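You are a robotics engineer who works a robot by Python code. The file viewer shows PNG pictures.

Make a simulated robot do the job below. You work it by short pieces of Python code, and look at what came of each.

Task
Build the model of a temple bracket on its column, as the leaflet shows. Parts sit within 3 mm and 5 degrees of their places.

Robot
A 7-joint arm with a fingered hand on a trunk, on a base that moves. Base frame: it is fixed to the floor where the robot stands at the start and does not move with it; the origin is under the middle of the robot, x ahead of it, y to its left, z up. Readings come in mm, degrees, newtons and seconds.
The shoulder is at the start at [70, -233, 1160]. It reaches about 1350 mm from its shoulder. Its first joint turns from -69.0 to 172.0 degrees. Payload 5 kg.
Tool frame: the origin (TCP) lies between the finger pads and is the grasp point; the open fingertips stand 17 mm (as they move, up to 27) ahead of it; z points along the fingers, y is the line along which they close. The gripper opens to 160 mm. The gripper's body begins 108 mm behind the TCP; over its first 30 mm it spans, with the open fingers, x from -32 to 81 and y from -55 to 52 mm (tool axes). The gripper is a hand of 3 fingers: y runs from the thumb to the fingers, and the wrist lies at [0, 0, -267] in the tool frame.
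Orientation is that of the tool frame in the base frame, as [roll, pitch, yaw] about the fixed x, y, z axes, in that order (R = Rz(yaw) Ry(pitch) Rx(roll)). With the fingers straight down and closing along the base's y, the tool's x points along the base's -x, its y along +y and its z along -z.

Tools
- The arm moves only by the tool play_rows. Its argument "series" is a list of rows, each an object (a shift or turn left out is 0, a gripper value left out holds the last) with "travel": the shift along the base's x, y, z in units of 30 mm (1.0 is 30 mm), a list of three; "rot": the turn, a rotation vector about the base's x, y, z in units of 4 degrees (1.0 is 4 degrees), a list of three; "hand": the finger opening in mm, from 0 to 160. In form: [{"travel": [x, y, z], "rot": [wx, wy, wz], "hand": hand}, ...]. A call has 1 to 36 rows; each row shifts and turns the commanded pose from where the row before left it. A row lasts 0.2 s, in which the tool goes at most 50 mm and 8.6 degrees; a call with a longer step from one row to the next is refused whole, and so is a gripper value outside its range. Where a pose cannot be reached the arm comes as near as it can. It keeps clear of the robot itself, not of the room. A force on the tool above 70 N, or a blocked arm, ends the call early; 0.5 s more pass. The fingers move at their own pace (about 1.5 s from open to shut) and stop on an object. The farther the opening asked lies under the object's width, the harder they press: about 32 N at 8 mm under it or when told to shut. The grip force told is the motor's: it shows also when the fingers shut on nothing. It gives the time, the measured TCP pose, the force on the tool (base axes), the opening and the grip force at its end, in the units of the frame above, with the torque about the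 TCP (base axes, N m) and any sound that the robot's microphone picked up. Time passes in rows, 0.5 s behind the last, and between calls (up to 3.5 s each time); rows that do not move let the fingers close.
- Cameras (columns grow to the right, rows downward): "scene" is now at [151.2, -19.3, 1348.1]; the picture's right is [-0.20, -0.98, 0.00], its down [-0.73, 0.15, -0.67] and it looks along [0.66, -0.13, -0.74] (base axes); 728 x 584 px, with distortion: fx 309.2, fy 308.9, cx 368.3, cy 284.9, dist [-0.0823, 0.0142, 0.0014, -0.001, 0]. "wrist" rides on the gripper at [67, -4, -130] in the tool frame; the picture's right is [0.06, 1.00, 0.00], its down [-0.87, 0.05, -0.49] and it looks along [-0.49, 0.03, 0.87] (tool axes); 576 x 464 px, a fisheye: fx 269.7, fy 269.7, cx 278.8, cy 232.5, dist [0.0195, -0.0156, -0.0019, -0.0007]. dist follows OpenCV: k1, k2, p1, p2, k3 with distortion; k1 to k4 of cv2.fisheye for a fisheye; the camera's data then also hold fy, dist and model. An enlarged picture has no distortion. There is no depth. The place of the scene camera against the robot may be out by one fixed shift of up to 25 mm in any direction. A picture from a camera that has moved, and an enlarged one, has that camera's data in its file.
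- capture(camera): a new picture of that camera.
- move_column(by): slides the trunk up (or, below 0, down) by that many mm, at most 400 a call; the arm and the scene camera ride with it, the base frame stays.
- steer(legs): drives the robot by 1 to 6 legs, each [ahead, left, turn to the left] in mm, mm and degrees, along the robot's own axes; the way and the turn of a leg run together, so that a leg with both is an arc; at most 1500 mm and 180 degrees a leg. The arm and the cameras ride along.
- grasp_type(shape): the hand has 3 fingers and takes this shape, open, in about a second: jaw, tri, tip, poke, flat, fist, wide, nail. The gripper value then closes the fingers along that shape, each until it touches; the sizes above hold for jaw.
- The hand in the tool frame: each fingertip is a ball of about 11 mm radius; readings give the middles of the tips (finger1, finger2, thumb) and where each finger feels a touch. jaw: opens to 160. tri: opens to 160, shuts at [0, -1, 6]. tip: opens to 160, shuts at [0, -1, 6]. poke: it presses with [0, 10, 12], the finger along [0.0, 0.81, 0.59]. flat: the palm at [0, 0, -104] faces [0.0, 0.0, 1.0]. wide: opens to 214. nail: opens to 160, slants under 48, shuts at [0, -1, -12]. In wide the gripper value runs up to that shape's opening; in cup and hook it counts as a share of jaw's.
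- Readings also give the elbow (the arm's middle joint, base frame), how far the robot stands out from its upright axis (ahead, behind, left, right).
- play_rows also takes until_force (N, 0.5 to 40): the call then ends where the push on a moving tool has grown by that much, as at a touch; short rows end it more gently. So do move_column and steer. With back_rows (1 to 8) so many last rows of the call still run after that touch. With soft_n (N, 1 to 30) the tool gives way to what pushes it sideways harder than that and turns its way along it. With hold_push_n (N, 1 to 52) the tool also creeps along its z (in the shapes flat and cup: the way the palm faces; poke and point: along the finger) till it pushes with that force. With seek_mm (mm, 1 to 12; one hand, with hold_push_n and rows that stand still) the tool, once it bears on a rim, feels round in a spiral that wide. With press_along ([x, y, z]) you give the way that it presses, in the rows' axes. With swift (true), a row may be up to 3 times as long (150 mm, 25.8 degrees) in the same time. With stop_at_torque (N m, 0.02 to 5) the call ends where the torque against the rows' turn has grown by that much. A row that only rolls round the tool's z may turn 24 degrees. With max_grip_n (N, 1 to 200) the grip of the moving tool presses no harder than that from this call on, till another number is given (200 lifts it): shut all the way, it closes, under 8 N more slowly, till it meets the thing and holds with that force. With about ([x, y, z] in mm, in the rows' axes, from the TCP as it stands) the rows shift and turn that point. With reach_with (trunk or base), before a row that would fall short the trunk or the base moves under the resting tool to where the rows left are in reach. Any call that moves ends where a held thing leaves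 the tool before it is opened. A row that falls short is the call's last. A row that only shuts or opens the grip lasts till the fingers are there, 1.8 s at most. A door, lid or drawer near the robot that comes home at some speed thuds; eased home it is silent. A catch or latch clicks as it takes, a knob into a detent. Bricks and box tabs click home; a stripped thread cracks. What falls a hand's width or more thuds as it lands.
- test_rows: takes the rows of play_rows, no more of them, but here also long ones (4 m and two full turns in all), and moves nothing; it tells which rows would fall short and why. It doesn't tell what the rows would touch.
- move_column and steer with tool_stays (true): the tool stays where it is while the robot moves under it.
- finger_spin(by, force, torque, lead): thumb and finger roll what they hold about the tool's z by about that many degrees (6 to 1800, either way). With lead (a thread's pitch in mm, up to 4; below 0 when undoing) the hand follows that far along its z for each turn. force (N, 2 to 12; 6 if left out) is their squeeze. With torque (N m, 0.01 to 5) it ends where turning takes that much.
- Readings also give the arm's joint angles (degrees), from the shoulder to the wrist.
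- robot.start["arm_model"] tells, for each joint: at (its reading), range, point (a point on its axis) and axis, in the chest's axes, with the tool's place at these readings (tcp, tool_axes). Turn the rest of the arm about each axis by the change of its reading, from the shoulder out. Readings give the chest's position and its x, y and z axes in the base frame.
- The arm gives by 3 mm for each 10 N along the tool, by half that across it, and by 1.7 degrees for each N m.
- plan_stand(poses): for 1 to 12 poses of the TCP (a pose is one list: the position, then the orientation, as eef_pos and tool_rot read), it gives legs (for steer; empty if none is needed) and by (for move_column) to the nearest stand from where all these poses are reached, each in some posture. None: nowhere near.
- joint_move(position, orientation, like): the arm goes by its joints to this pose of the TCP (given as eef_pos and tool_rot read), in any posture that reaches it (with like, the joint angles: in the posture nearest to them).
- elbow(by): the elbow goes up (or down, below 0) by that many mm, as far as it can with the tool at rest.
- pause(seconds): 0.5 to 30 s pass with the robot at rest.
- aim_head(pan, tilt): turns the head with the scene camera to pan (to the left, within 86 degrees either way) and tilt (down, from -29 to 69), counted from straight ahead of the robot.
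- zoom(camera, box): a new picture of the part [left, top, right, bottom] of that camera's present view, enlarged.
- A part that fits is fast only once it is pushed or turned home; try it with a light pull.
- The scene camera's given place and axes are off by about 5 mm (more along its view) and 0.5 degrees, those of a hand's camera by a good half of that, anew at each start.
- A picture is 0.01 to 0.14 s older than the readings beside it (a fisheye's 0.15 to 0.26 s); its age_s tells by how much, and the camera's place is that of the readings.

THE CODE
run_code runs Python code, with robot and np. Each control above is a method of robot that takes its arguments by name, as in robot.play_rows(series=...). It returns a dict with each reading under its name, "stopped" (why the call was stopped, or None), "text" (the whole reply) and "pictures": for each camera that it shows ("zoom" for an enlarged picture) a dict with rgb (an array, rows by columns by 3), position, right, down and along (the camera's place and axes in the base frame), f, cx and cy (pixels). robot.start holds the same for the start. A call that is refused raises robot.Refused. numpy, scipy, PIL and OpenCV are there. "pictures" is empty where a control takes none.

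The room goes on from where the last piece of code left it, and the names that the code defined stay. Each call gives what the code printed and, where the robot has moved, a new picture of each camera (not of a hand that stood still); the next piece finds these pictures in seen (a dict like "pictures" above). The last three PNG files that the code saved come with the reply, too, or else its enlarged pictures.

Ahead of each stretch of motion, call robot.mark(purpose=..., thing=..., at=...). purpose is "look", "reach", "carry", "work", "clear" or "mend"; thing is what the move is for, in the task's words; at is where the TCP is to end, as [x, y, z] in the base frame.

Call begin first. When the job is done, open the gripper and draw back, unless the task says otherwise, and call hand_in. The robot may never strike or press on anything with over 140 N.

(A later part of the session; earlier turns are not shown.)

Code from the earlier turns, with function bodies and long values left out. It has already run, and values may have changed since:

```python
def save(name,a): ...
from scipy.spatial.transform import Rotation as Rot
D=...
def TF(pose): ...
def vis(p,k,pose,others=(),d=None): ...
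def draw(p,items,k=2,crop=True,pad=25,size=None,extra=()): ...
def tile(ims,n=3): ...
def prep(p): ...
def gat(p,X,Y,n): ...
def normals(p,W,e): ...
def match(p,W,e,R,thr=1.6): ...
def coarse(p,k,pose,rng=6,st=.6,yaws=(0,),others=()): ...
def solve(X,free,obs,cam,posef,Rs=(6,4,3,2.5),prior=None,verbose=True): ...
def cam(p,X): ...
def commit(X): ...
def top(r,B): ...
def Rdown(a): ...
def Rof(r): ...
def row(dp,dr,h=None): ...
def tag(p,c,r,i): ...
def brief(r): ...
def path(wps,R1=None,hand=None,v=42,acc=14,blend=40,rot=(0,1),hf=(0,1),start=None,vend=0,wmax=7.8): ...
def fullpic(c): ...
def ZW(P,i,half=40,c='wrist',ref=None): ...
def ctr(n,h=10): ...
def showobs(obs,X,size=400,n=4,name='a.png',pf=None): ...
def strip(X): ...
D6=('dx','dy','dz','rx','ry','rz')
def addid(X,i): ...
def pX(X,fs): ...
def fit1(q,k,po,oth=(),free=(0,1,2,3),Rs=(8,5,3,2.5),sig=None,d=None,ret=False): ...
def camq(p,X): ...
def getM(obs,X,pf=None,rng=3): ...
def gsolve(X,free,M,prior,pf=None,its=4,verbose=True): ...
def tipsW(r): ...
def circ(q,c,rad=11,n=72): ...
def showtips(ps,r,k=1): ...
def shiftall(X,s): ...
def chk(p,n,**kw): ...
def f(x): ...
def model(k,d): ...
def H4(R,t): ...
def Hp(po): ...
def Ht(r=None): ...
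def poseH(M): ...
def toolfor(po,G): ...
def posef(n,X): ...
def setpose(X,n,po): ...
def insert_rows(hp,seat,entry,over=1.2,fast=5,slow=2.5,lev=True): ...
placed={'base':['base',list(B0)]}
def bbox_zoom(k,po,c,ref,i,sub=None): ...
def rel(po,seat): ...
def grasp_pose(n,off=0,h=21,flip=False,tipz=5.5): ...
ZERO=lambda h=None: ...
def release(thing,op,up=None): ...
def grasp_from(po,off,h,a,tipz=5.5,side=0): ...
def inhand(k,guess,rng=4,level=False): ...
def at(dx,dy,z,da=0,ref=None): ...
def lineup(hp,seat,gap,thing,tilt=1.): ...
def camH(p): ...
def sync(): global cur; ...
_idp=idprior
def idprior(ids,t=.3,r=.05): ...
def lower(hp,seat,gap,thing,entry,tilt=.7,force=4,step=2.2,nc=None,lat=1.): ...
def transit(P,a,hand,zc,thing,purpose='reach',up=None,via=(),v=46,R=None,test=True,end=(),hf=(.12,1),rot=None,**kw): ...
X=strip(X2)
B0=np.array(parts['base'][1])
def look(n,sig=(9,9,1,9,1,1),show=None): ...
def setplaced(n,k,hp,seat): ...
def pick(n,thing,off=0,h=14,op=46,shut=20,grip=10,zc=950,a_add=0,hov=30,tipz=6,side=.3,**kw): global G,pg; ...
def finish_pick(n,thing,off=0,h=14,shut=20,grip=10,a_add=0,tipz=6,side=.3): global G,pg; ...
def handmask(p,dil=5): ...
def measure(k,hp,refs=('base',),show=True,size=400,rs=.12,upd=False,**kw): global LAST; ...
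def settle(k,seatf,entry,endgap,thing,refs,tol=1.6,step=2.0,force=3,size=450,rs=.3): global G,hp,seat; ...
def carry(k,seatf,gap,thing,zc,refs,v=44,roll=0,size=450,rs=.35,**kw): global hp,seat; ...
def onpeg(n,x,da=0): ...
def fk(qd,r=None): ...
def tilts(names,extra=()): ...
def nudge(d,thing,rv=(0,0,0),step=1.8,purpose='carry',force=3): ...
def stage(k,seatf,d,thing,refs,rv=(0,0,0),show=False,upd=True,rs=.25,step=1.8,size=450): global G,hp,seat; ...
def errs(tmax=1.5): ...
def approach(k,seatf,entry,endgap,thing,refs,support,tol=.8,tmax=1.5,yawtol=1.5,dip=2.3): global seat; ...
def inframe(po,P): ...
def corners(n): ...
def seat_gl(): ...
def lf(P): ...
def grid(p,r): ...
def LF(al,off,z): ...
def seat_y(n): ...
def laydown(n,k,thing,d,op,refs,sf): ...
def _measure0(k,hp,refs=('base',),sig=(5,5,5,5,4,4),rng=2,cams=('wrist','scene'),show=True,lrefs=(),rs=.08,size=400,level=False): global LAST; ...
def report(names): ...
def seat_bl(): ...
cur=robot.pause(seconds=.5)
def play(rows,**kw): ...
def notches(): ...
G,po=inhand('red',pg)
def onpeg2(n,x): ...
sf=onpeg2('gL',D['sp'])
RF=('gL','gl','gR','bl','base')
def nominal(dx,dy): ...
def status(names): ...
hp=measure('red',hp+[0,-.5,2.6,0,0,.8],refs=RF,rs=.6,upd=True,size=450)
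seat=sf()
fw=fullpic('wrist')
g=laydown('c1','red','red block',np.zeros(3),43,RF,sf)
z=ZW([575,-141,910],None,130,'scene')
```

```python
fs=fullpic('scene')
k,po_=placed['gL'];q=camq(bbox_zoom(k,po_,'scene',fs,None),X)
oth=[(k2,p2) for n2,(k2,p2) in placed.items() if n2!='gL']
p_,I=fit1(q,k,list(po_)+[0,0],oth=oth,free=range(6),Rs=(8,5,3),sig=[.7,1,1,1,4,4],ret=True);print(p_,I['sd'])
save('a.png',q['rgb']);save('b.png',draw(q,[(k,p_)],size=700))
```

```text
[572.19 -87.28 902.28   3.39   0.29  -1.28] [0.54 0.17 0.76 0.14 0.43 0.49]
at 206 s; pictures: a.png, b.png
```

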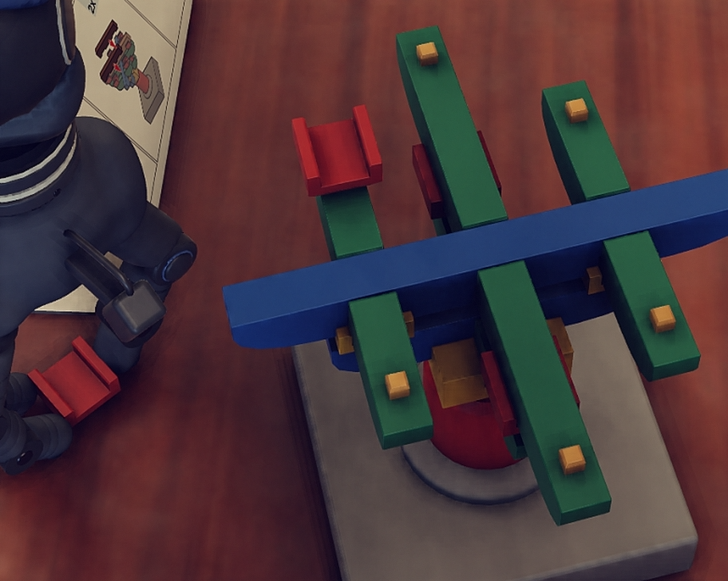

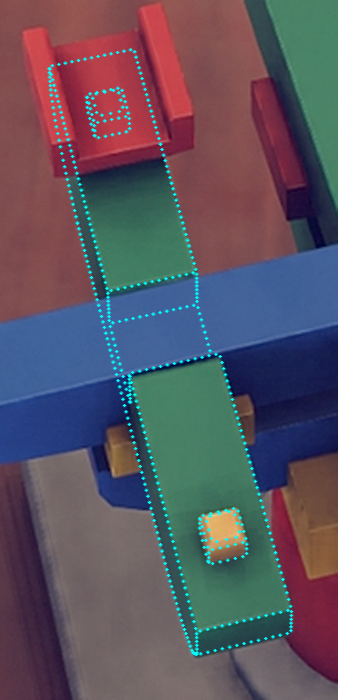

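```python
def pegrel(sup,x,verbose=True):
    """held block against the peg, with the supporting arm's tilt fitted too (both cameras)"""
    Y,M,obs,iw=LAST;is_='s'+iw[1:];Y2={a:b for a,b in Y.items() if a[0]!='_'};nm='R'+sup
    fr_=list(Y['_sd'])+[nm+':u',nm+':v'];Y2[nm+':u']=0.;Y2[nm+':v']=0.
    prr={f:(Y2[f],5) for f in fr_ if f[0]=='H'}
    prr.update(_idp([iw+':'+a for a in D6],.7,.2));prr.update(_idp([is_+':'+a for a in D6],.06,.01))
    for f in fr_:
        if f[0]=='R':
            n,a=f[1:].split(':')
            prr[f]=(Y2[f],(2 if a in 'uv' else .5) if n==sup else .1 if (n=='base' or a=='z') else .3)
    for R in(4,3):
        M=[]
        for p,kk,nn,oth in obs:
            q=camq(p,Y2);out=np.array(posef('H',Y2));oth=[(o[0],out) if (len(o[1])==6 and isinstance(o[1],np.ndarray)) else o for o in oth]
            sm,W,e_=vis(q,kk,posef(nn,Y2),oth)
            if len(W)<20: continue
            ok,uv,n_,w=match(q,W,e_,R)
            if ok.sum()>20: M.append((p,kk,nn,sm[ok],uv[ok],n_[ok],w[ok],None))
        Y2=gsolve(Y2,fr_,M,prr,verbose=False)
    s=np.array(posef(nm,Y2));h=np.array(posef('H',Y2));sg=1 if abs((s[3]+180)%360-180)<90 else -1
    Pt=(Hp(s)@[sg*x,0,D['aH']+D['ph']-1,1])[:3];Ps=(Hp(s)@[sg*x,0,D['aH'],1])[:3]
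    Rh=TF(h)[0];Pb=h[:3]+Rh[:,2]*max(0,Pt[2]-h[2])
    d=Rot.from_euler('z',-B0[3],degrees=True).apply(Pb-Pt)
    if verbose: print('  %s'%sup,np.round(s,2).tolist(),'far end down %.2f deg'%(sg*s[5]),'sd',[round(float(Y2['_sd'][nm+':'+a]),2) for a in 'xyzauv'],'| block off peg',np.round(d[:2],2).tolist(),'gap %.2f'%(h[2]-Ps[2]))
    return (Pt-Pb)[:2],h[2]-Ps[2],s
sf=onpeg2('gL',-D['sp']);RF=('gL','gl','gR','bl','base','c1')
carry('red',sf,14,'red block',990,RF,up=975)
pegrel('gL',-D['sp'])
```

```text
13 rows; every row is in reach
t 209.0 pos [516.84, -88.64, 961.47] rot [-179.756, -0.191, -176.092] miss [-0.89, 1.88, 0.51] [-0.08, 0.2, 0.14] F [0.1, 0.5, 0.1] [-0.02, 0.08, -0.41] M [0.0, -0.01, -0.01] w 30.5 grip 10.4 stopped: None
   tips [[15.4, 25.3, 6.5], [-15.1, 24.1, 6.6], [-0.1, -25.7, 3.6]] touch [[15.0, 16.6, 5.8], [-15.2, 16.1, 5.8], [-0.1, -16.5, 4.4]] j [101.7, 29.4, -113.6, 133.2, -70.5, -4.4, 96.9] {}
pose [517.57, -89.8, 942.38, 3.7, 0.24, -0.06] sd [0.2, 0.14, 0.27, 0.14, 0.33, 0.35]
  views H/w:182:0.81 RgL/w:135:0.45 Rgl/w:362:0.30 RgR/w:193:0.31 Rbl/w:151:0.28 Rbase/w:73:0.47 Rc1/w:222:0.56 H/s:178:0.35 RgL/s:133:0.47 Rgl/s:225:0.36 RgR/s:344:0.17 Rbl/s:224:0.19 Rbase/s:77:0.36 wrist err [0.38, -1.1, 0.66, -0.09, 0.11, 0.03]
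  refs moved {'gL': [-0.87, 0.18, -0.03], 'gl': [-0.08, 0.13, 0.03], 'gR': [-0.12, 0.08, -0.05], 'bl': [-0.11, -0.03, 0.04], 'c1': [0.33, 0.14, -0.06]}
  off its place (model axes) [0.46, 0.66, 15.07] yaw 0.50 tilt [0.24, -0.06]
  gL [570.86, -87.5, 901.64, 3.22, -0.26, 0.2] far end down 0.20 deg sd [0.32, 0.26, 0.35, 0.1, 0.6, 0.41] | block off peg [0.41, 0.62] gap 15.10
at 209 s; pictures: scene, wrist, a.png
```

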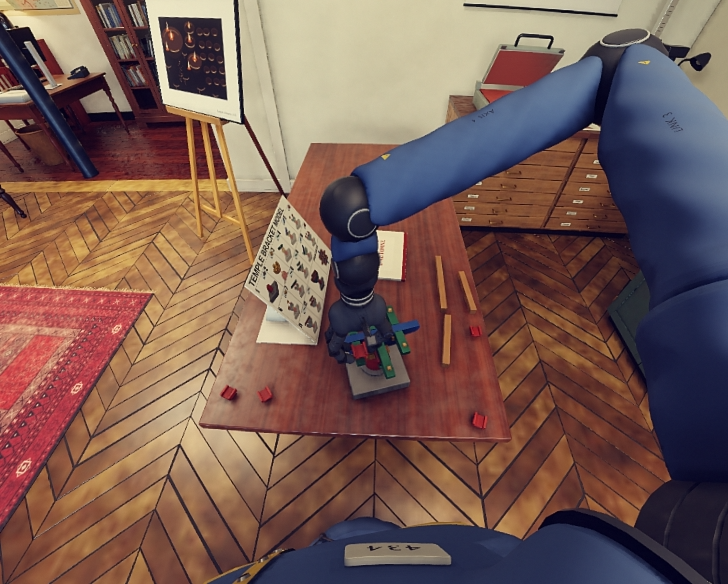

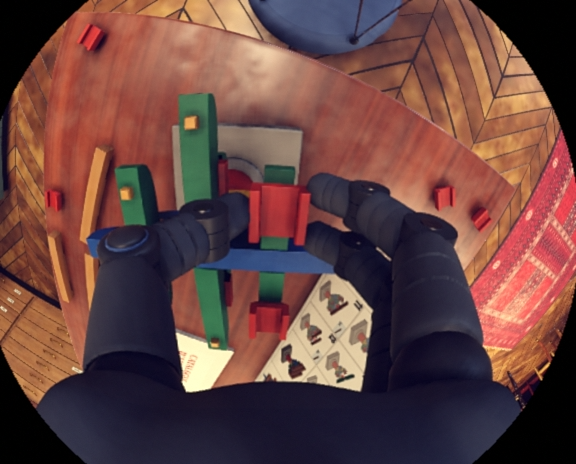

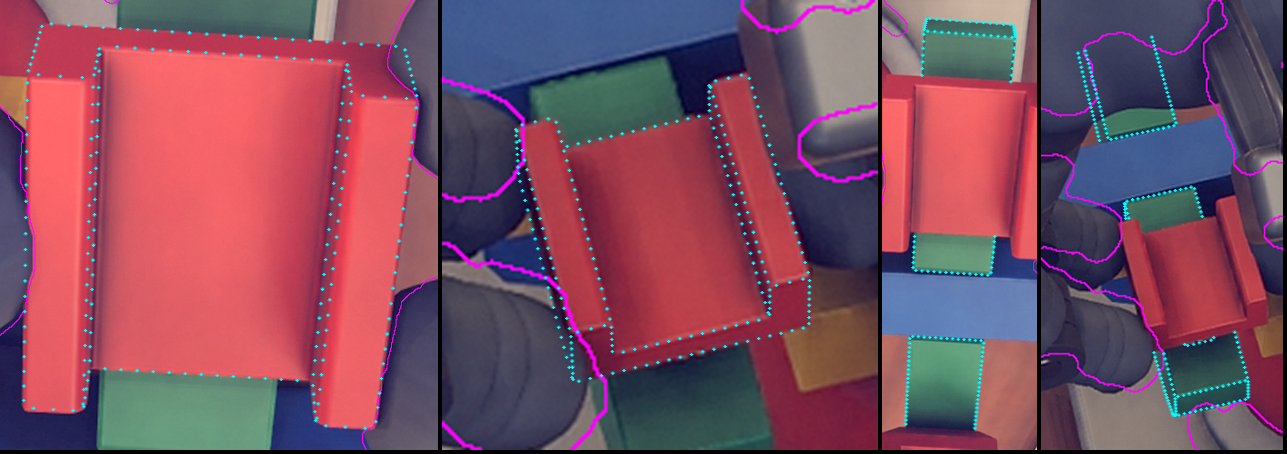

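```python
stage('red',sf,[-.1,-.55,-6.4],'red block',RF,[0,0,-.4],step=2.5,show=True)
pegrel('gL',-D['sp']);status(['gl','gL','gR','bl','c1'])
```

```text
t 210.2 pos [517.86, -90.91, 954.85] rot [-179.703, 0.234, -176.538] miss [1.11, -1.73, -0.22] [-0.03, -0.43, -0.05] F [0.7, -0.5, 0.6] [-0.01, 0.18, 0.18] M [0.03, 0.03, -0.02] w 30.5 grip 10.0 stopped: None
   tips [[15.4, 25.3, 6.5], [-15.1, 24.1, 6.6], [-0.1, -25.7, 3.6]] touch [[15.0, 15.6, 6.2], [-15.3, 15.9, 6.2], [0.2, -15.3, 3.8]] j [101.1, 29.3, -113.9, 133.2, -70.5, -5.7, 97.4] {}
pose [517.64, -90.2, 936.0, 3.34, 0.35, -0.35] sd [0.19, 0.14, 0.27, 0.14, 0.34, 0.34]
  views H/w:182:0.82 RgL/w:138:0.40 Rgl/w:365:0.26 RgR/w:183:0.37 Rbl/w:158:0.30 Rbase/w:64:0.19 Rc1/w:225:0.68 H/s:165:0.35 RgL/s:116:0.36 Rgl/s:232:0.40 RgR/s:353:0.21 Rbl/s:208:0.21 Rbase/s:75:0.37 wrist err [-0.55, 0.69, 0.41, -0.08, 0.09, 0.03]
  refs moved {'gL': [-0.09, -0.03, 0.05], 'gl': [-0.03, -0.07, 0.03], 'gR': [-0.03, 0.03, 0.02], 'bl': [0.0, -0.0, -0.0], 'c1': [0.03, -0.05, 0.04]}
  off its place (model axes) [0.6, 0.32, 8.72] yaw 0.08 tilt [0.35, -0.35]
  gL [570.87, -87.56, 901.56, 3.25, -0.13, 0.26] far end down 0.26 deg sd [0.31, 0.29, 0.32, 0.1, 0.69, 0.37] | block off peg [0.57, 0.31] gap 8.65
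   gl in base frame [-0.07 -0.27] yaw 1.73;   gL in base frame [-1.78 53.86] yaw 0.48;   gR in base frame [  1.71 -54.45] yaw 1.55;   bl in base frame [-0.07 -0.2 ] yaw 1.59;   c1 in base frame [53.45 54.18] yaw 0.61;
at 210 s; pictures: scene, wrist, a.png
```

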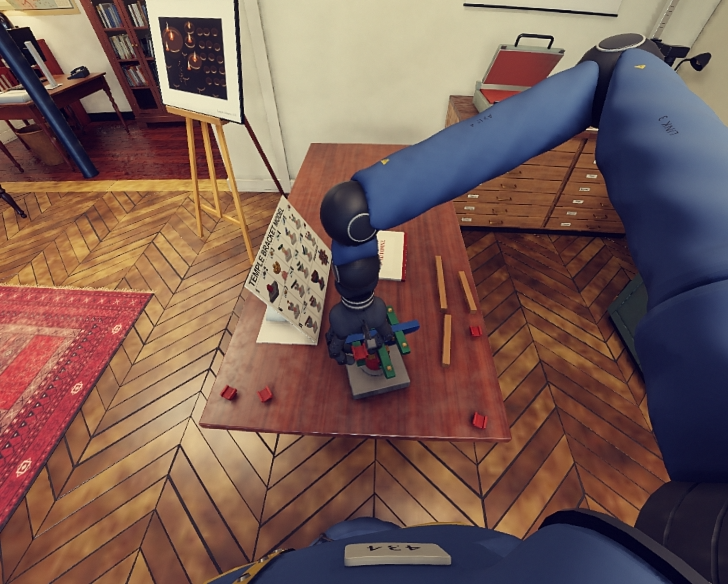

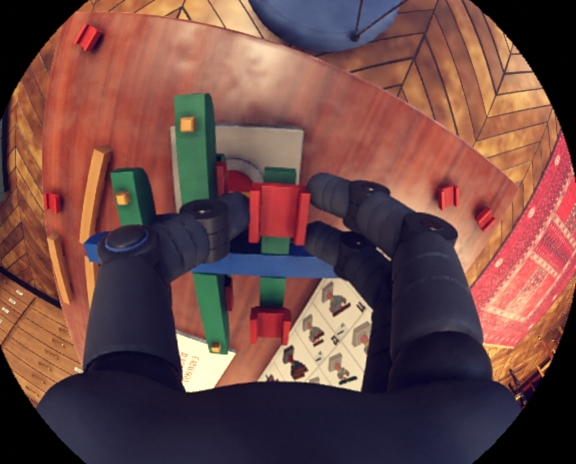

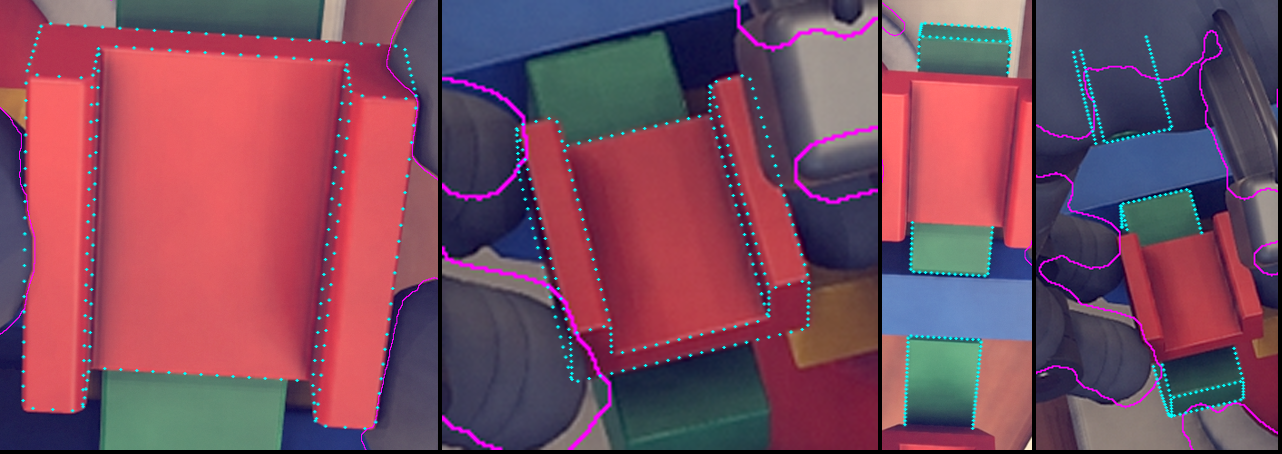

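```python
stage('red',sf,[-.25,-.3,-4.3],'red block',RF,step=1.8,show=True,upd=False)
pegrel('gL',-D['sp']);tilts(['gL','bl'],[('red',hp)])
```

```text
t 211.4 pos [517.1, -90.58, 950.42] rot [-179.679, 0.208, -176.459] miss [-0.51, 0.63, -0.13] [-0.03, 0.02, 0.08] F [-0.4, -0.3, -0.4] [0.1, 0.02, -0.04] M [-0.01, 0.0, 0.0] w 30.5 grip 9.9 stopped: None
   tips [[15.4, 25.3, 6.5], [-15.1, 24.1, 6.6], [-0.1, -25.7, 3.6]] touch [[15.0, 16.0, 6.2], [-15.5, 16.6, 6.1], [-0.6, -15.9, 4.9]] j [100.6, 29.3, -114.1, 133.0, -70.4, -6.1, 97.2] {}
pose [517.48, -90.53, 931.45, 3.34, 0.45, -0.42] sd [0.2, 0.14, 0.27, 0.14, 0.35, 0.34]
  views H/w:176:0.73 RgL/w:139:0.39 Rgl/w:363:0.27 RgR/w:177:0.42 Rbl/w:167:0.27 Rbase/w:60:0.33 Rc1/w:226:0.72 H/s:167:0.44 RgL/s:104:0.33 Rgl/s:228:0.40 RgR/s:358:0.20 Rbl/s:200:0.20 Rbase/s:74:0.37 wrist err [-0.29, -0.0, 0.34, -0.02, -0.01, -0.05]
  refs moved {'gL': [-0.02, -0.13, 0.32], 'gl': [0.05, -0.05, -0.03], 'gR': [-0.03, 0.01, 0.02], 'bl': [0.01, -0.02, 0.0], 'c1': [-0.02, 0.17, 0.21]}
  off its place (model axes) [0.42, 0.0, 4.17] yaw 0.08 tilt [0.45, -0.42]
  gL [570.92, -87.64, 901.52, 3.61, -0.05, 0.16] far end down 0.16 deg sd [0.33, 0.31, 0.32, 0.1, 0.72, 0.38] | block off peg [0.35, 0.45] gap 4.25
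   gL [-0.31, -0.24, -0.37, 0.1, -0.15, 0.76] 74 99
   bl [0.14, -0.02, 0.07, 0.19, -0.08, -0.39] 191 205
at 211 s; pictures: scene, wrist, a.png
```

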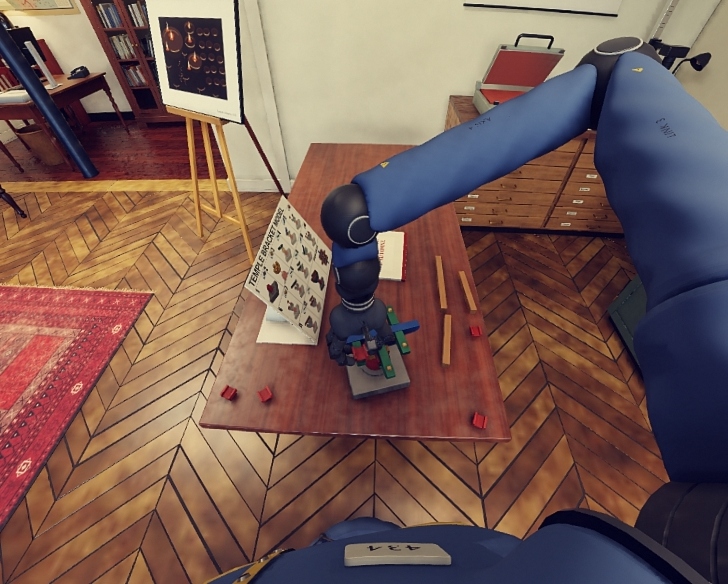

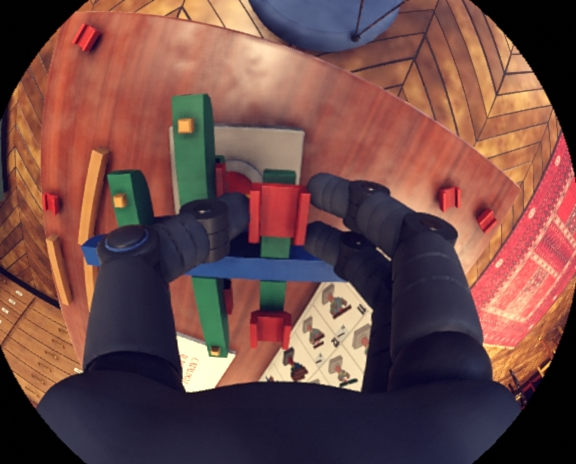

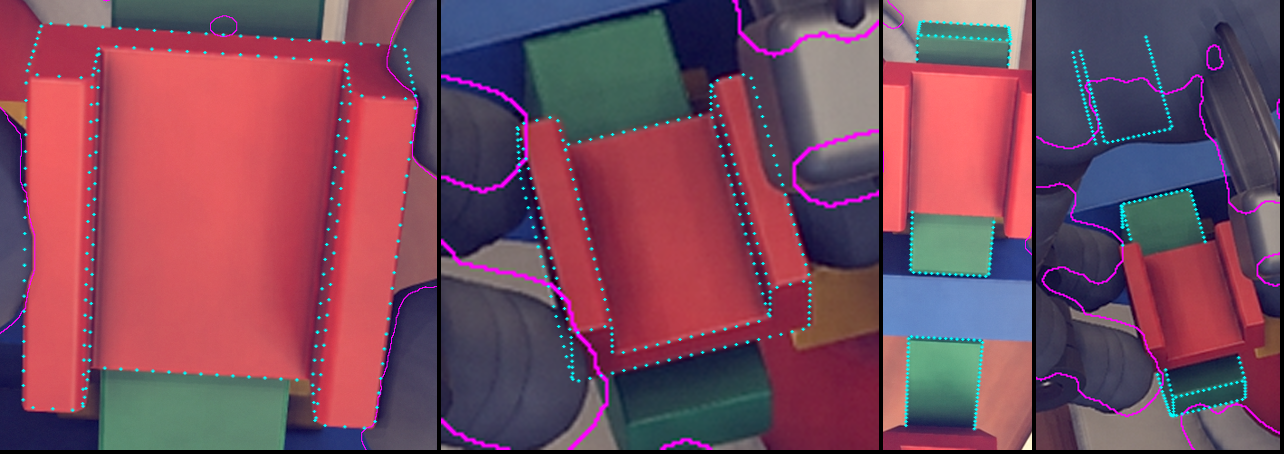

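```python
g=laydown('c2','red','red block',np.array([0,.1,-1.0]),43,RF,sf)
pegrel('gL',-D['sp']);status(['gl','gL','gR','bl','c1','c2'])
```

```text
t 212.8 pos [517.16, -90.56, 950.65] rot [-179.687, 0.236, -176.463] miss [0.06, -0.08, 1.23] [0.01, -0.03, -0.0] F [0.9, -0.9, 0.2]  M [0.02, -0.03, -0.02] w 42.6 grip 0.1 stopped: None
   tips [[14.9, 31.4, 5.4], [-14.7, 32.0, 6.4], [0.5, -33.6, 4.3]] touch None j [100.7, 29.3, -114.1, 133.0, -70.4, -6.1, 97.2] {}
pose [517.69, -90.81, 927.17, 3.01, 0.75, -0.38] sd [0.18, 0.13, 0.25, 0.13, 0.31, 0.34]
  views H/w:207:0.59 RgL/w:140:0.38 Rgl/w:359:0.32 RgR/w:198:0.42 Rbl/w:183:0.22 Rbase/w:56:0.12 Rc1/w:219:0.60 H/s:209:0.27 RgL/s:110:0.33 Rgl/s:220:0.41 RgR/s:335:0.24 Rbl/s:207:0.24 Rbase/s:75:0.38 Rc1/s:25:1.03 wrist err [0.1, -0.04, -0.09, -0.04, 0.04, -0.08]
  refs moved {'gL': [-0.05, -0.1, 0.27], 'gl': [0.07, -0.05, -0.06], 'gR': [-0.03, -0.0, -0.04], 'bl': [-0.01, -0.02, 0.02], 'c1': [-0.03, 0.14, 0.18]}
  off its place (model axes) [0.67, 0.06, -0.08] yaw -0.51 tilt [0.75, -0.38]
  gL [570.89, -87.66, 901.54, 3.54, -0.22, 0.17] far end down 0.17 deg sd [0.33, 0.29, 0.32, 0.11, 0.67, 0.4] | block off peg [0.56, -0.04] gap -0.05
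   gl in base frame [-0.   -0.31] yaw 1.67;   gL in base frame [-1.83 53.77] yaw 0.75;   gR in base frame [  1.67 -54.45] yaw 1.51;   bl in base frame [-0.08 -0.21] yaw 1.62;   c1 in base frame [53.43 54.32] yaw 0.78;   c2 in base frame [-55.13  53.11] yaw 0.24;
at 213 s; pictures: scene, wrist, a.png
```

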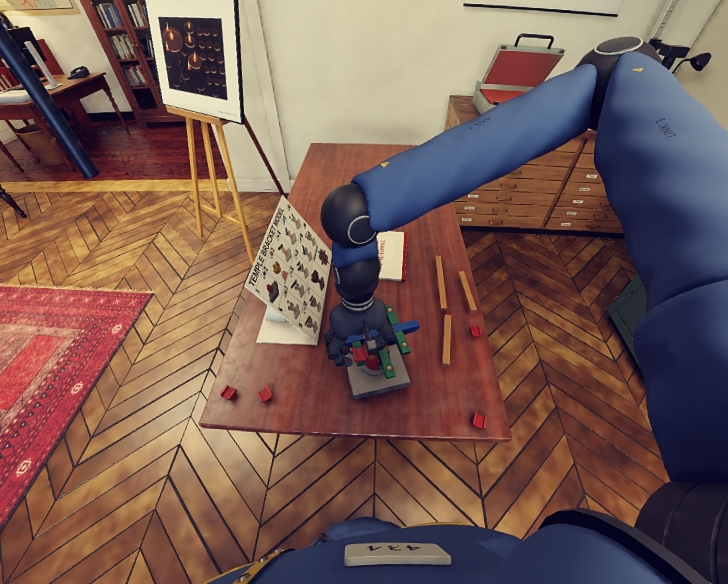

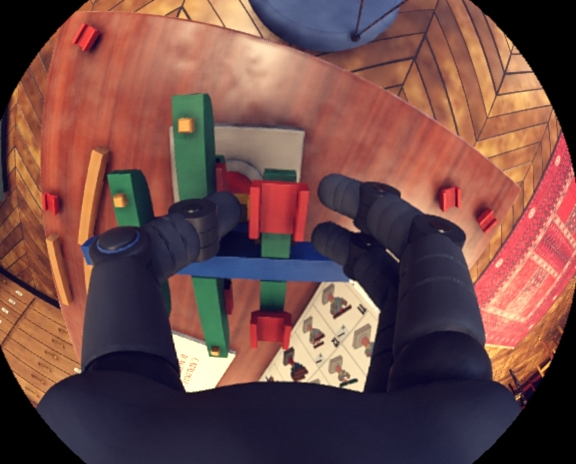

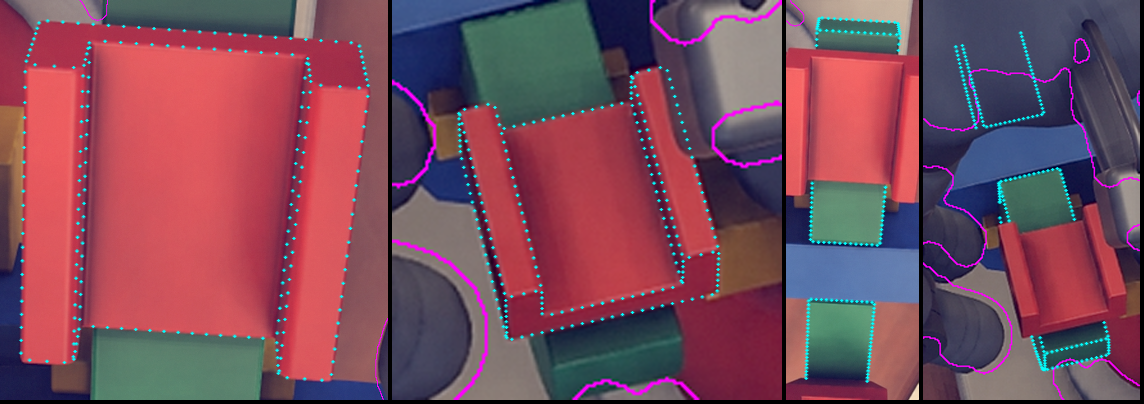

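```python
po=pick('r3','red block',zc=900,up=1005)
tilts(['gL','gl','gR','bl','c1','c2'])
z=ZW([575,-141,910],None,130,'scene');save('a.png',z['rgb'])
```

```text
13 rows; every row is in reach
t 215.9 pos [550.46, 171.44, 790.31] rot [179.729, -0.183, -155.369] miss [1.4, 0.89, -0.16] [0.17, 0.28, 0.03] F [0.1, 0.4, 0.4] [-0.16, 0.48, -0.04] M [0.03, 0.03, 0.0] w 46.2 grip 0.0 stopped: None
   tips [[14.8, 33.5, 7.1], [-15.2, 32.6, 6.1], [-0.3, -34.5, 5.0]] touch None j [89.0, -0.1, -117.5, 104.4, -63.3, -7.6, 78.3] {}
r3 seen at [1.33, 0.62, -0.53, 0.11] 204 0.53
t 218.1 pos [550.01, 170.2, 760.38] rot [179.892, 0.151, -155.391] miss [-0.37, -0.97, 0.44] [0.16, -0.09, -0.1] F [-0.5, 0.2, 0.2]  M [-0.02, 0.01, 0.02] w 28.2 grip 9.8 stopped: None
   tips [[14.1, 24.8, 7.1], [-14.4, 24.9, 6.7], [-0.5, -26.0, 5.2]] touch [[15.0, 17.0, 5.9], [-14.4, 15.7, 6.2], [-0.3, -15.3, 5.4]] j [86.7, -0.6, -119.0, 102.5, -62.3, -9.7, 77.0] {}
in hand: pose [550.51, 170.32, 740.25, 24.89, -0.27, -0.19] in tool [-0.46 -0.14 20.13] n 194 med 0.62 sd [0.15, 0.12, 0.24, 0.14, 0.38, 0.35]
   gL [-0.42, 0.09, -0.6, -0.07, 0.2, 1.07] 144 156
   gl [0.1, 0.24, 0.14, 0.04, 0.19, -0.11] 361 422
   gR [0.01, 0.14, 0.05, 0.07, -0.02, 0.12] 327 408
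   bl [0.14, 0.24, -0.05, -0.28, -0.17, 0.37] 434 447
   c1 [-0.16, -0.33, -0.13, -0.26, -0.88, -0.57] 189 235
   c2 [-0.05, -0.17, 0.06, -0.19, -0.04, -0.53] 190 220
at 218 s; pictures: scene, wrist, c.png, a.png
```

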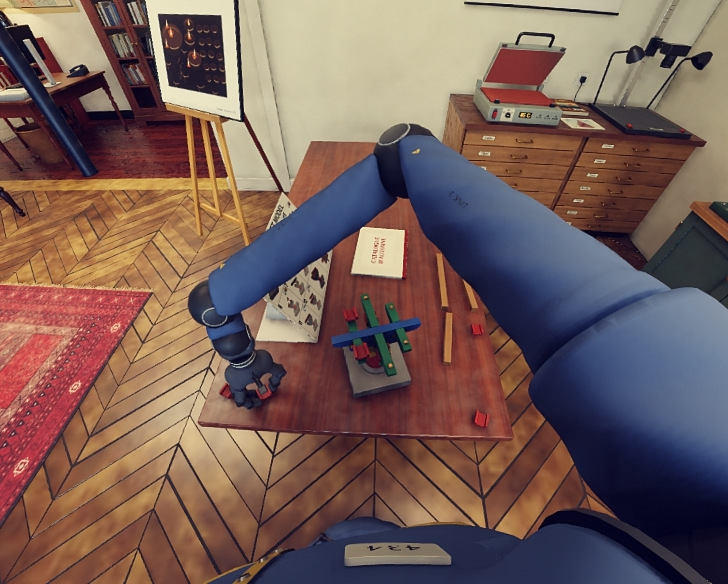

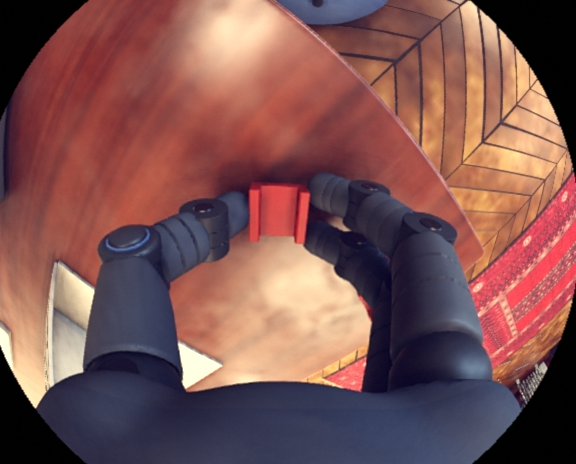

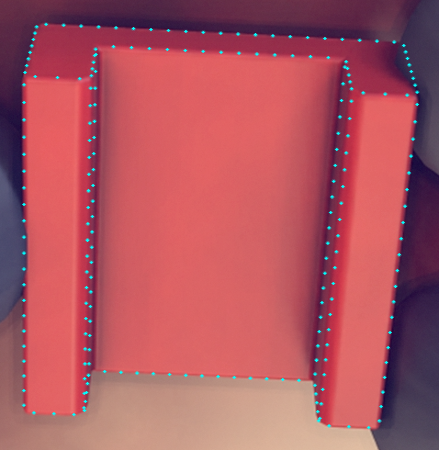

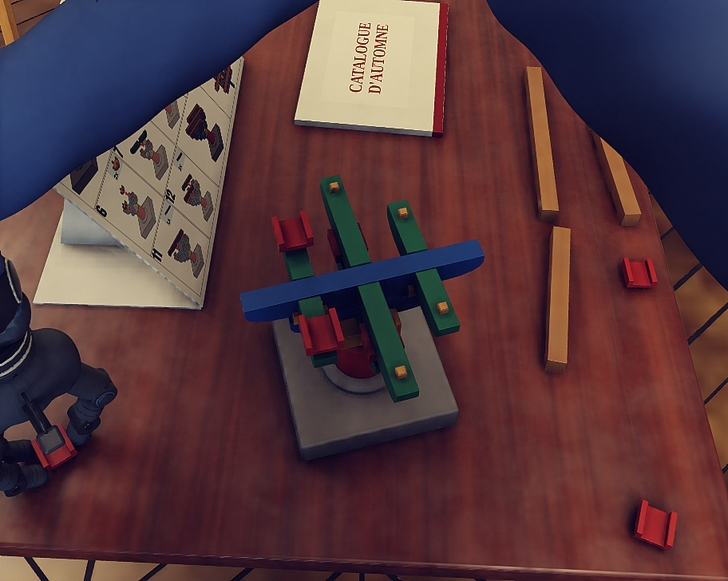

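```python
sf=onpeg2('gl',-D['lp']);RF=('gl','gL','gR','bl','base','c2')
carry('red',sf,14,'red block',995,RF,up=990)
pegrel('gl',-D['lp']);status(['gl','gL','gR','bl','c2'])
```

```text
17 rows; every row is in reach
t 222.3 pos [471.66, -149.81, 960.99] rot [179.762, -0.287, -176.127] miss [-1.59, -0.38, -0.52] [-0.16, 0.23, -0.28] F [-0.2, 0.5, 0.1] [0.08, 0.11, 0.03] M [-0.01, 0.01, -0.01] w 27.6 grip 10.1 stopped: None
   tips [[14.1, 24.8, 7.1], [-15.6, 24.7, 5.9], [-0.5, -26.0, 5.2]] touch [[14.7, 15.3, 6.9], [-14.5, 15.7, 6.3], [0.4, -15.8, 4.7]] j [103.9, 36.0, -117.8, 140.6, -68.8, -7.5, 96.4] {}
pose [472.25, -150.56, 941.24, 4.57, -0.29, -0.29] sd [0.21, 0.15, 0.28, 0.13, 0.33, 0.33]
  views H/w:191:0.97 Rgl/w:238:0.30 RgL/w:87:0.23 RgR/w:255:0.26 Rbl/w:272:0.27 Rbase/w:48:1.01 Rc2/w:28:0.20 H/s:176:0.34 Rgl/s:216:0.19 RgL/s:141:0.29 RgR/s:84:0.64 Rbl/s:185:0.21 Rbase/s:89:0.39 Rc2/s:114:0.55 wrist err [-0.09, -0.46, 0.49, -0.08, 0.04, 0.07]
  refs moved {'gl': [-0.01, 0.04, -0.02], 'gL': [-0.11, 0.06, 0.0], 'gR': [-0.24, -0.0, 0.05], 'bl': [-0.07, 0.18, -0.15], 'c2': [0.09, -0.13, 0.14]}
  off its place (model axes) [-1.49, -1.16, 13.88] yaw 0.15 tilt [-0.29, -0.29]
  gl [575.47, -141.44, 901.58, 4.42, 0.09, -0.1] far end down -0.10 deg sd [0.26, 0.22, 0.3, 0.05, 0.51, 0.13] | block off peg [-1.6, -1.13] gap 14.33
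   gl in base frame [-0.01 -0.27] yaw 1.65;   gL in base frame [-1.94 53.83] yaw 0.76;   gR in base frame [  1.44 -54.44] yaw 1.57;   bl in base frame [-0.15 -0.04] yaw 1.46;   c2 in base frame [-55.04  52.98] yaw 0.39;
at 222 s; pictures: scene, wrist, a.png
```

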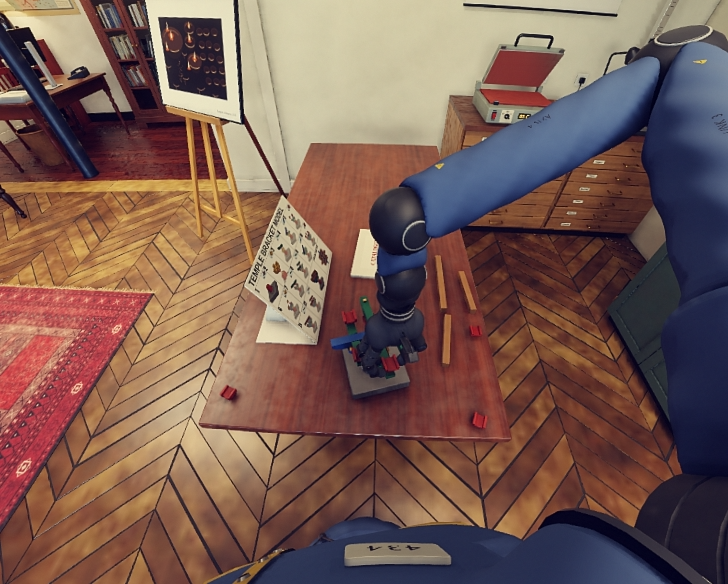

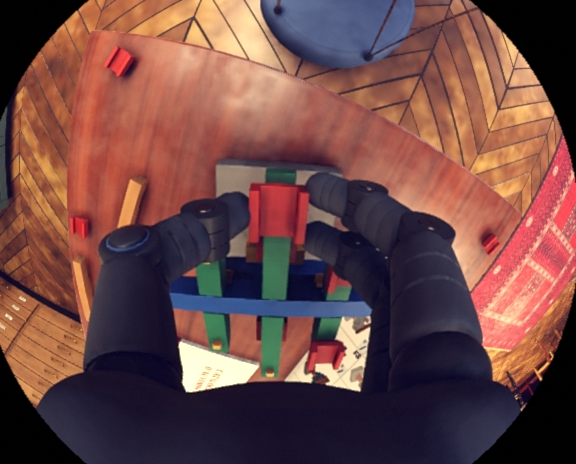

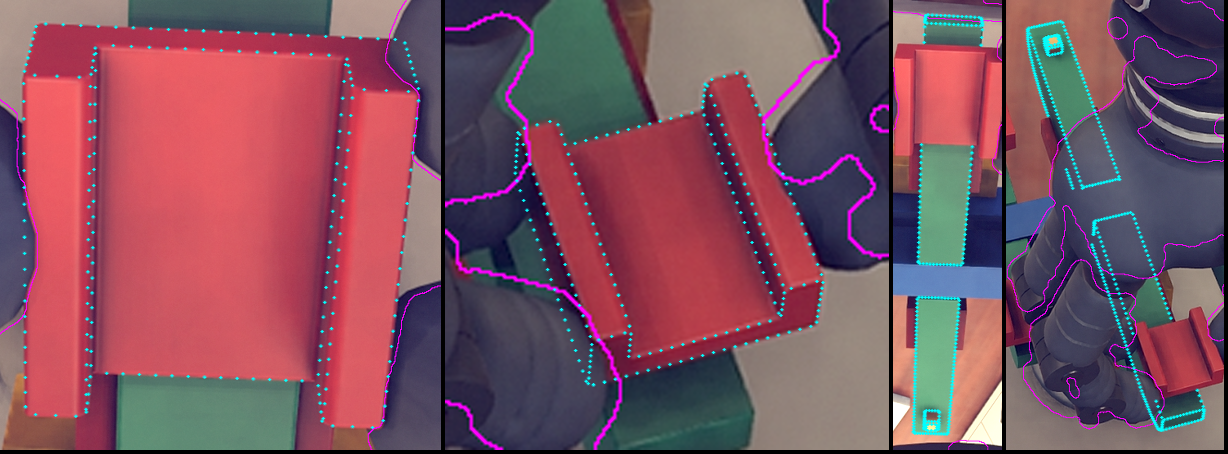

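```python
stage('red',sf,[1.75,1.35,-5.3],'red block',RF,[0,0,-.2],step=2.5,show=True)
pegrel('gl',-D['lp']);
```

```text
t 223.4 pos [474.19, -148.62, 955.62] rot [179.752, -0.264, -175.975] miss [0.78, -0.16, -0.07] [0.01, -0.02, 0.35] F [0.0, 0.3, 0.0] [0.37, 0.08, -0.04] M [-0.01, -0.03, 0.0] w 27.6 grip 10.0 stopped: None
   tips [[14.1, 24.8, 7.1], [-15.6, 24.7, 5.9], [-0.5, -26.0, 5.2]] touch [[14.0, 16.4, 7.2], [-14.9, 15.6, 5.4], [0.4, -16.2, 5.1]] j [103.4, 35.7, -117.9, 140.1, -68.7, -8.0, 96.2] {}
pose [474.54, -148.45, 935.85, 4.72, -0.31, -0.26] sd [0.21, 0.14, 0.27, 0.13, 0.33, 0.34]
  views H/w:178:0.93 Rgl/w:233:0.31 RgL/w:88:0.22 RgR/w:254:0.28 Rbl/w:262:0.24 Rbase/w:49:1.18 Rc2/w:26:0.23 H/s:178:0.38 Rgl/s:220:0.19 RgL/s:140:0.27 RgR/s:60:0.78 Rbl/s:182:0.22 Rbase/s:90:0.41 Rc2/s:93:0.43 wrist err [-0.22, 0.49, 0.46, -0.06, 0.1, -0.04]
  refs moved {'gl': [-0.03, -0.0, 0.02], 'gL': [-0.08, 0.01, 0.0], 'gR': [-0.18, -0.1, -0.0], 'bl': [-0.05, 0.03, -0.03], 'c2': [-0.01, -0.05, 0.06]}
  off its place (model axes) [0.93, 0.88, 8.49] yaw 0.29 tilt [-0.31, -0.26]
  gl [575.39, -141.44, 901.64, 4.44, 0.13, -0.15] far end down -0.15 deg sd [0.26, 0.22, 0.3, 0.05, 0.5, 0.13] | block off peg [0.82, 0.91] gap 9.00
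at 223 s; pictures: scene, wrist, a.png
```

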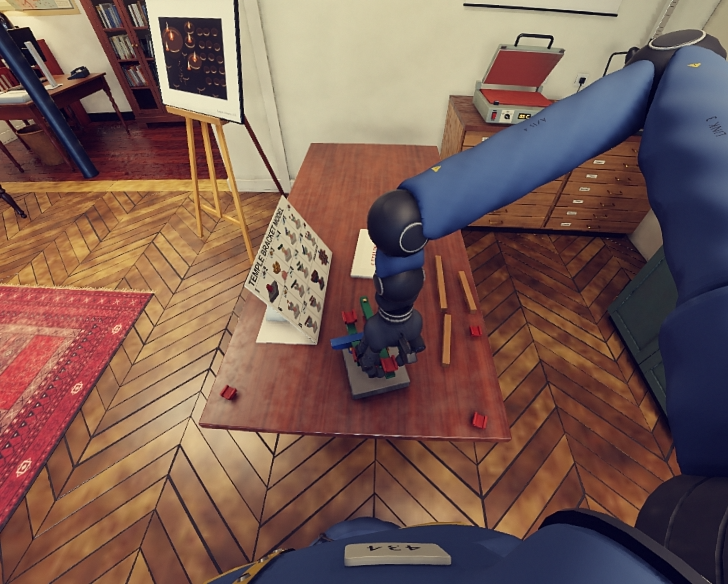

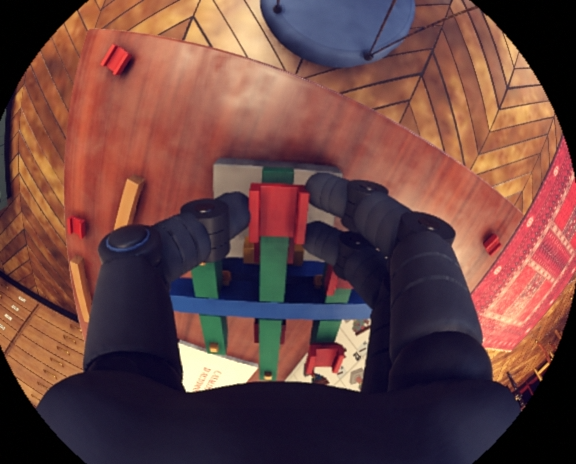

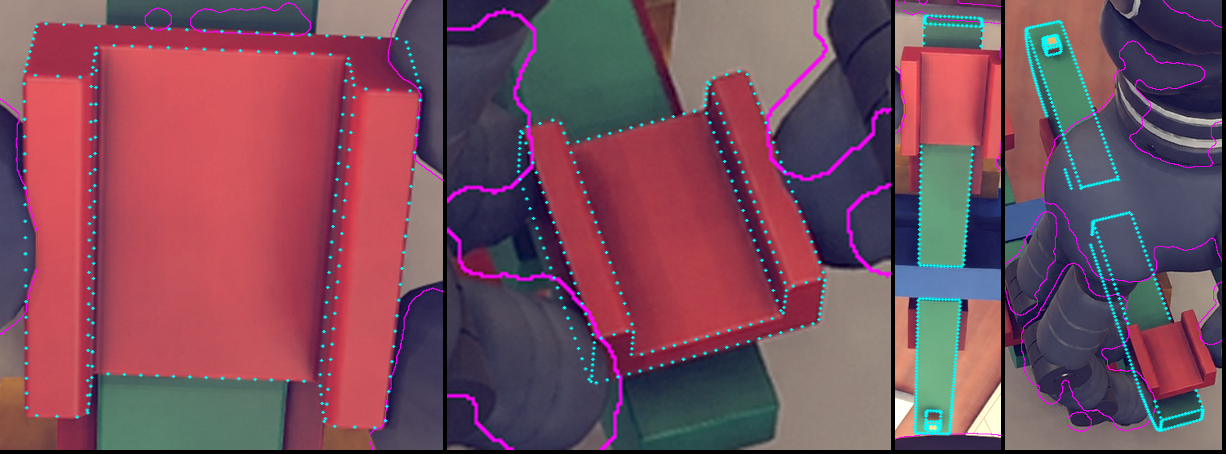

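```python
def dip(k,seatf,e,dz,thing,refs,first=1.0,rz=0,show=True):
    global hp,seat,G
    d=np.array([e[0],e[1],-dz]);n=max(1,int(np.ceil((dz-first)/1.8)))
    robot.mark(purpose='carry',thing=thing,at=(np.array(cur['eef_pos'])+d).tolist())
    play([row([e[0],e[1],-first],[0,0,np.radians(rz)])]+[row([0,0,-(dz-first)/n],[0,0,0])]*n,until_force=3)
    hp=measure(k,hp+np.r_[d,rz,0,0],refs=refs,rs=.25,upd=False,show=show,size=450,rng=2.5);seat=seatf();rel(hp,seat)
dip('red',sf,[-.45,-.65],4.4,'red block',RF)
pegrel('gl',-D['lp']);tilts(['gl','bl'],[('red',hp)]);
```

```text
t 224.6 pos [473.22, -148.29, 951.08] rot [179.789, -0.209, -175.975] miss [-0.52, 0.98, -0.14] [-0.03, -0.06, 0.0] F [-0.5, 0.0, -0.7] [-0.42, 0.2, -0.05] M [-0.02, 0.02, -0.02] w 27.6 grip 10.6 stopped: None
   tips [[14.1, 24.8, 7.1], [-15.6, 24.7, 5.9], [-0.5, -26.0, 5.2]] touch [[15.4, 16.8, 7.7], [-14.8, 16.7, 6.5], [0.1, -15.9, 5.0]] j [103.4, 35.6, -118.6, 140.0, -68.3, -8.4, 96.0] {}
pose [473.76, -149.28, 931.16, 4.65, -0.24, -0.2] sd [0.2, 0.14, 0.27, 0.14, 0.34, 0.32]
  views H/w:180:1.00 Rgl/w:210:0.31 RgL/w:86:0.28 RgR/w:269:0.30 Rbl/w:269:0.28 Rbase/w:51:0.94 Rc2/w:30:0.34 H/s:176:0.39 Rgl/s:219:0.21 RgL/s:146:0.24 RgR/s:62:0.88 Rbl/s:187:0.21 Rbase/s:94:0.41 Rc2/s:109:0.56 wrist err [0.04, -0.66, 0.28, -0.03, 0.12, -0.09]
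  refs moved {'gl': [-0.03, 0.01, -0.02], 'gL': [-0.09, -0.02, 0.0], 'gR': [-0.05, -0.02, -0.04], 'bl': [-0.02, 0.02, 0.01], 'c2': [-0.04, 0.05, 0.07]}
  off its place (model axes) [0.1, 0.08, 3.79] yaw 0.22 tilt [-0.24, -0.2]
  gl [575.27, -141.43, 901.89, 4.43, 0.07, -0.09] far end down -0.09 deg sd [0.25, 0.23, 0.3, 0.05, 0.53, 0.14] | block off peg [0.17, 0.08] gap 3.86
   gl [0.14, 0.09, 0.24, 0.03, -0.04, -0.06] 183 219
   bl [0.19, -0.05, 0.23, -0.18, -0.21, 0.5] 172 188
at 225 s; pictures: scene, wrist, a.png
```

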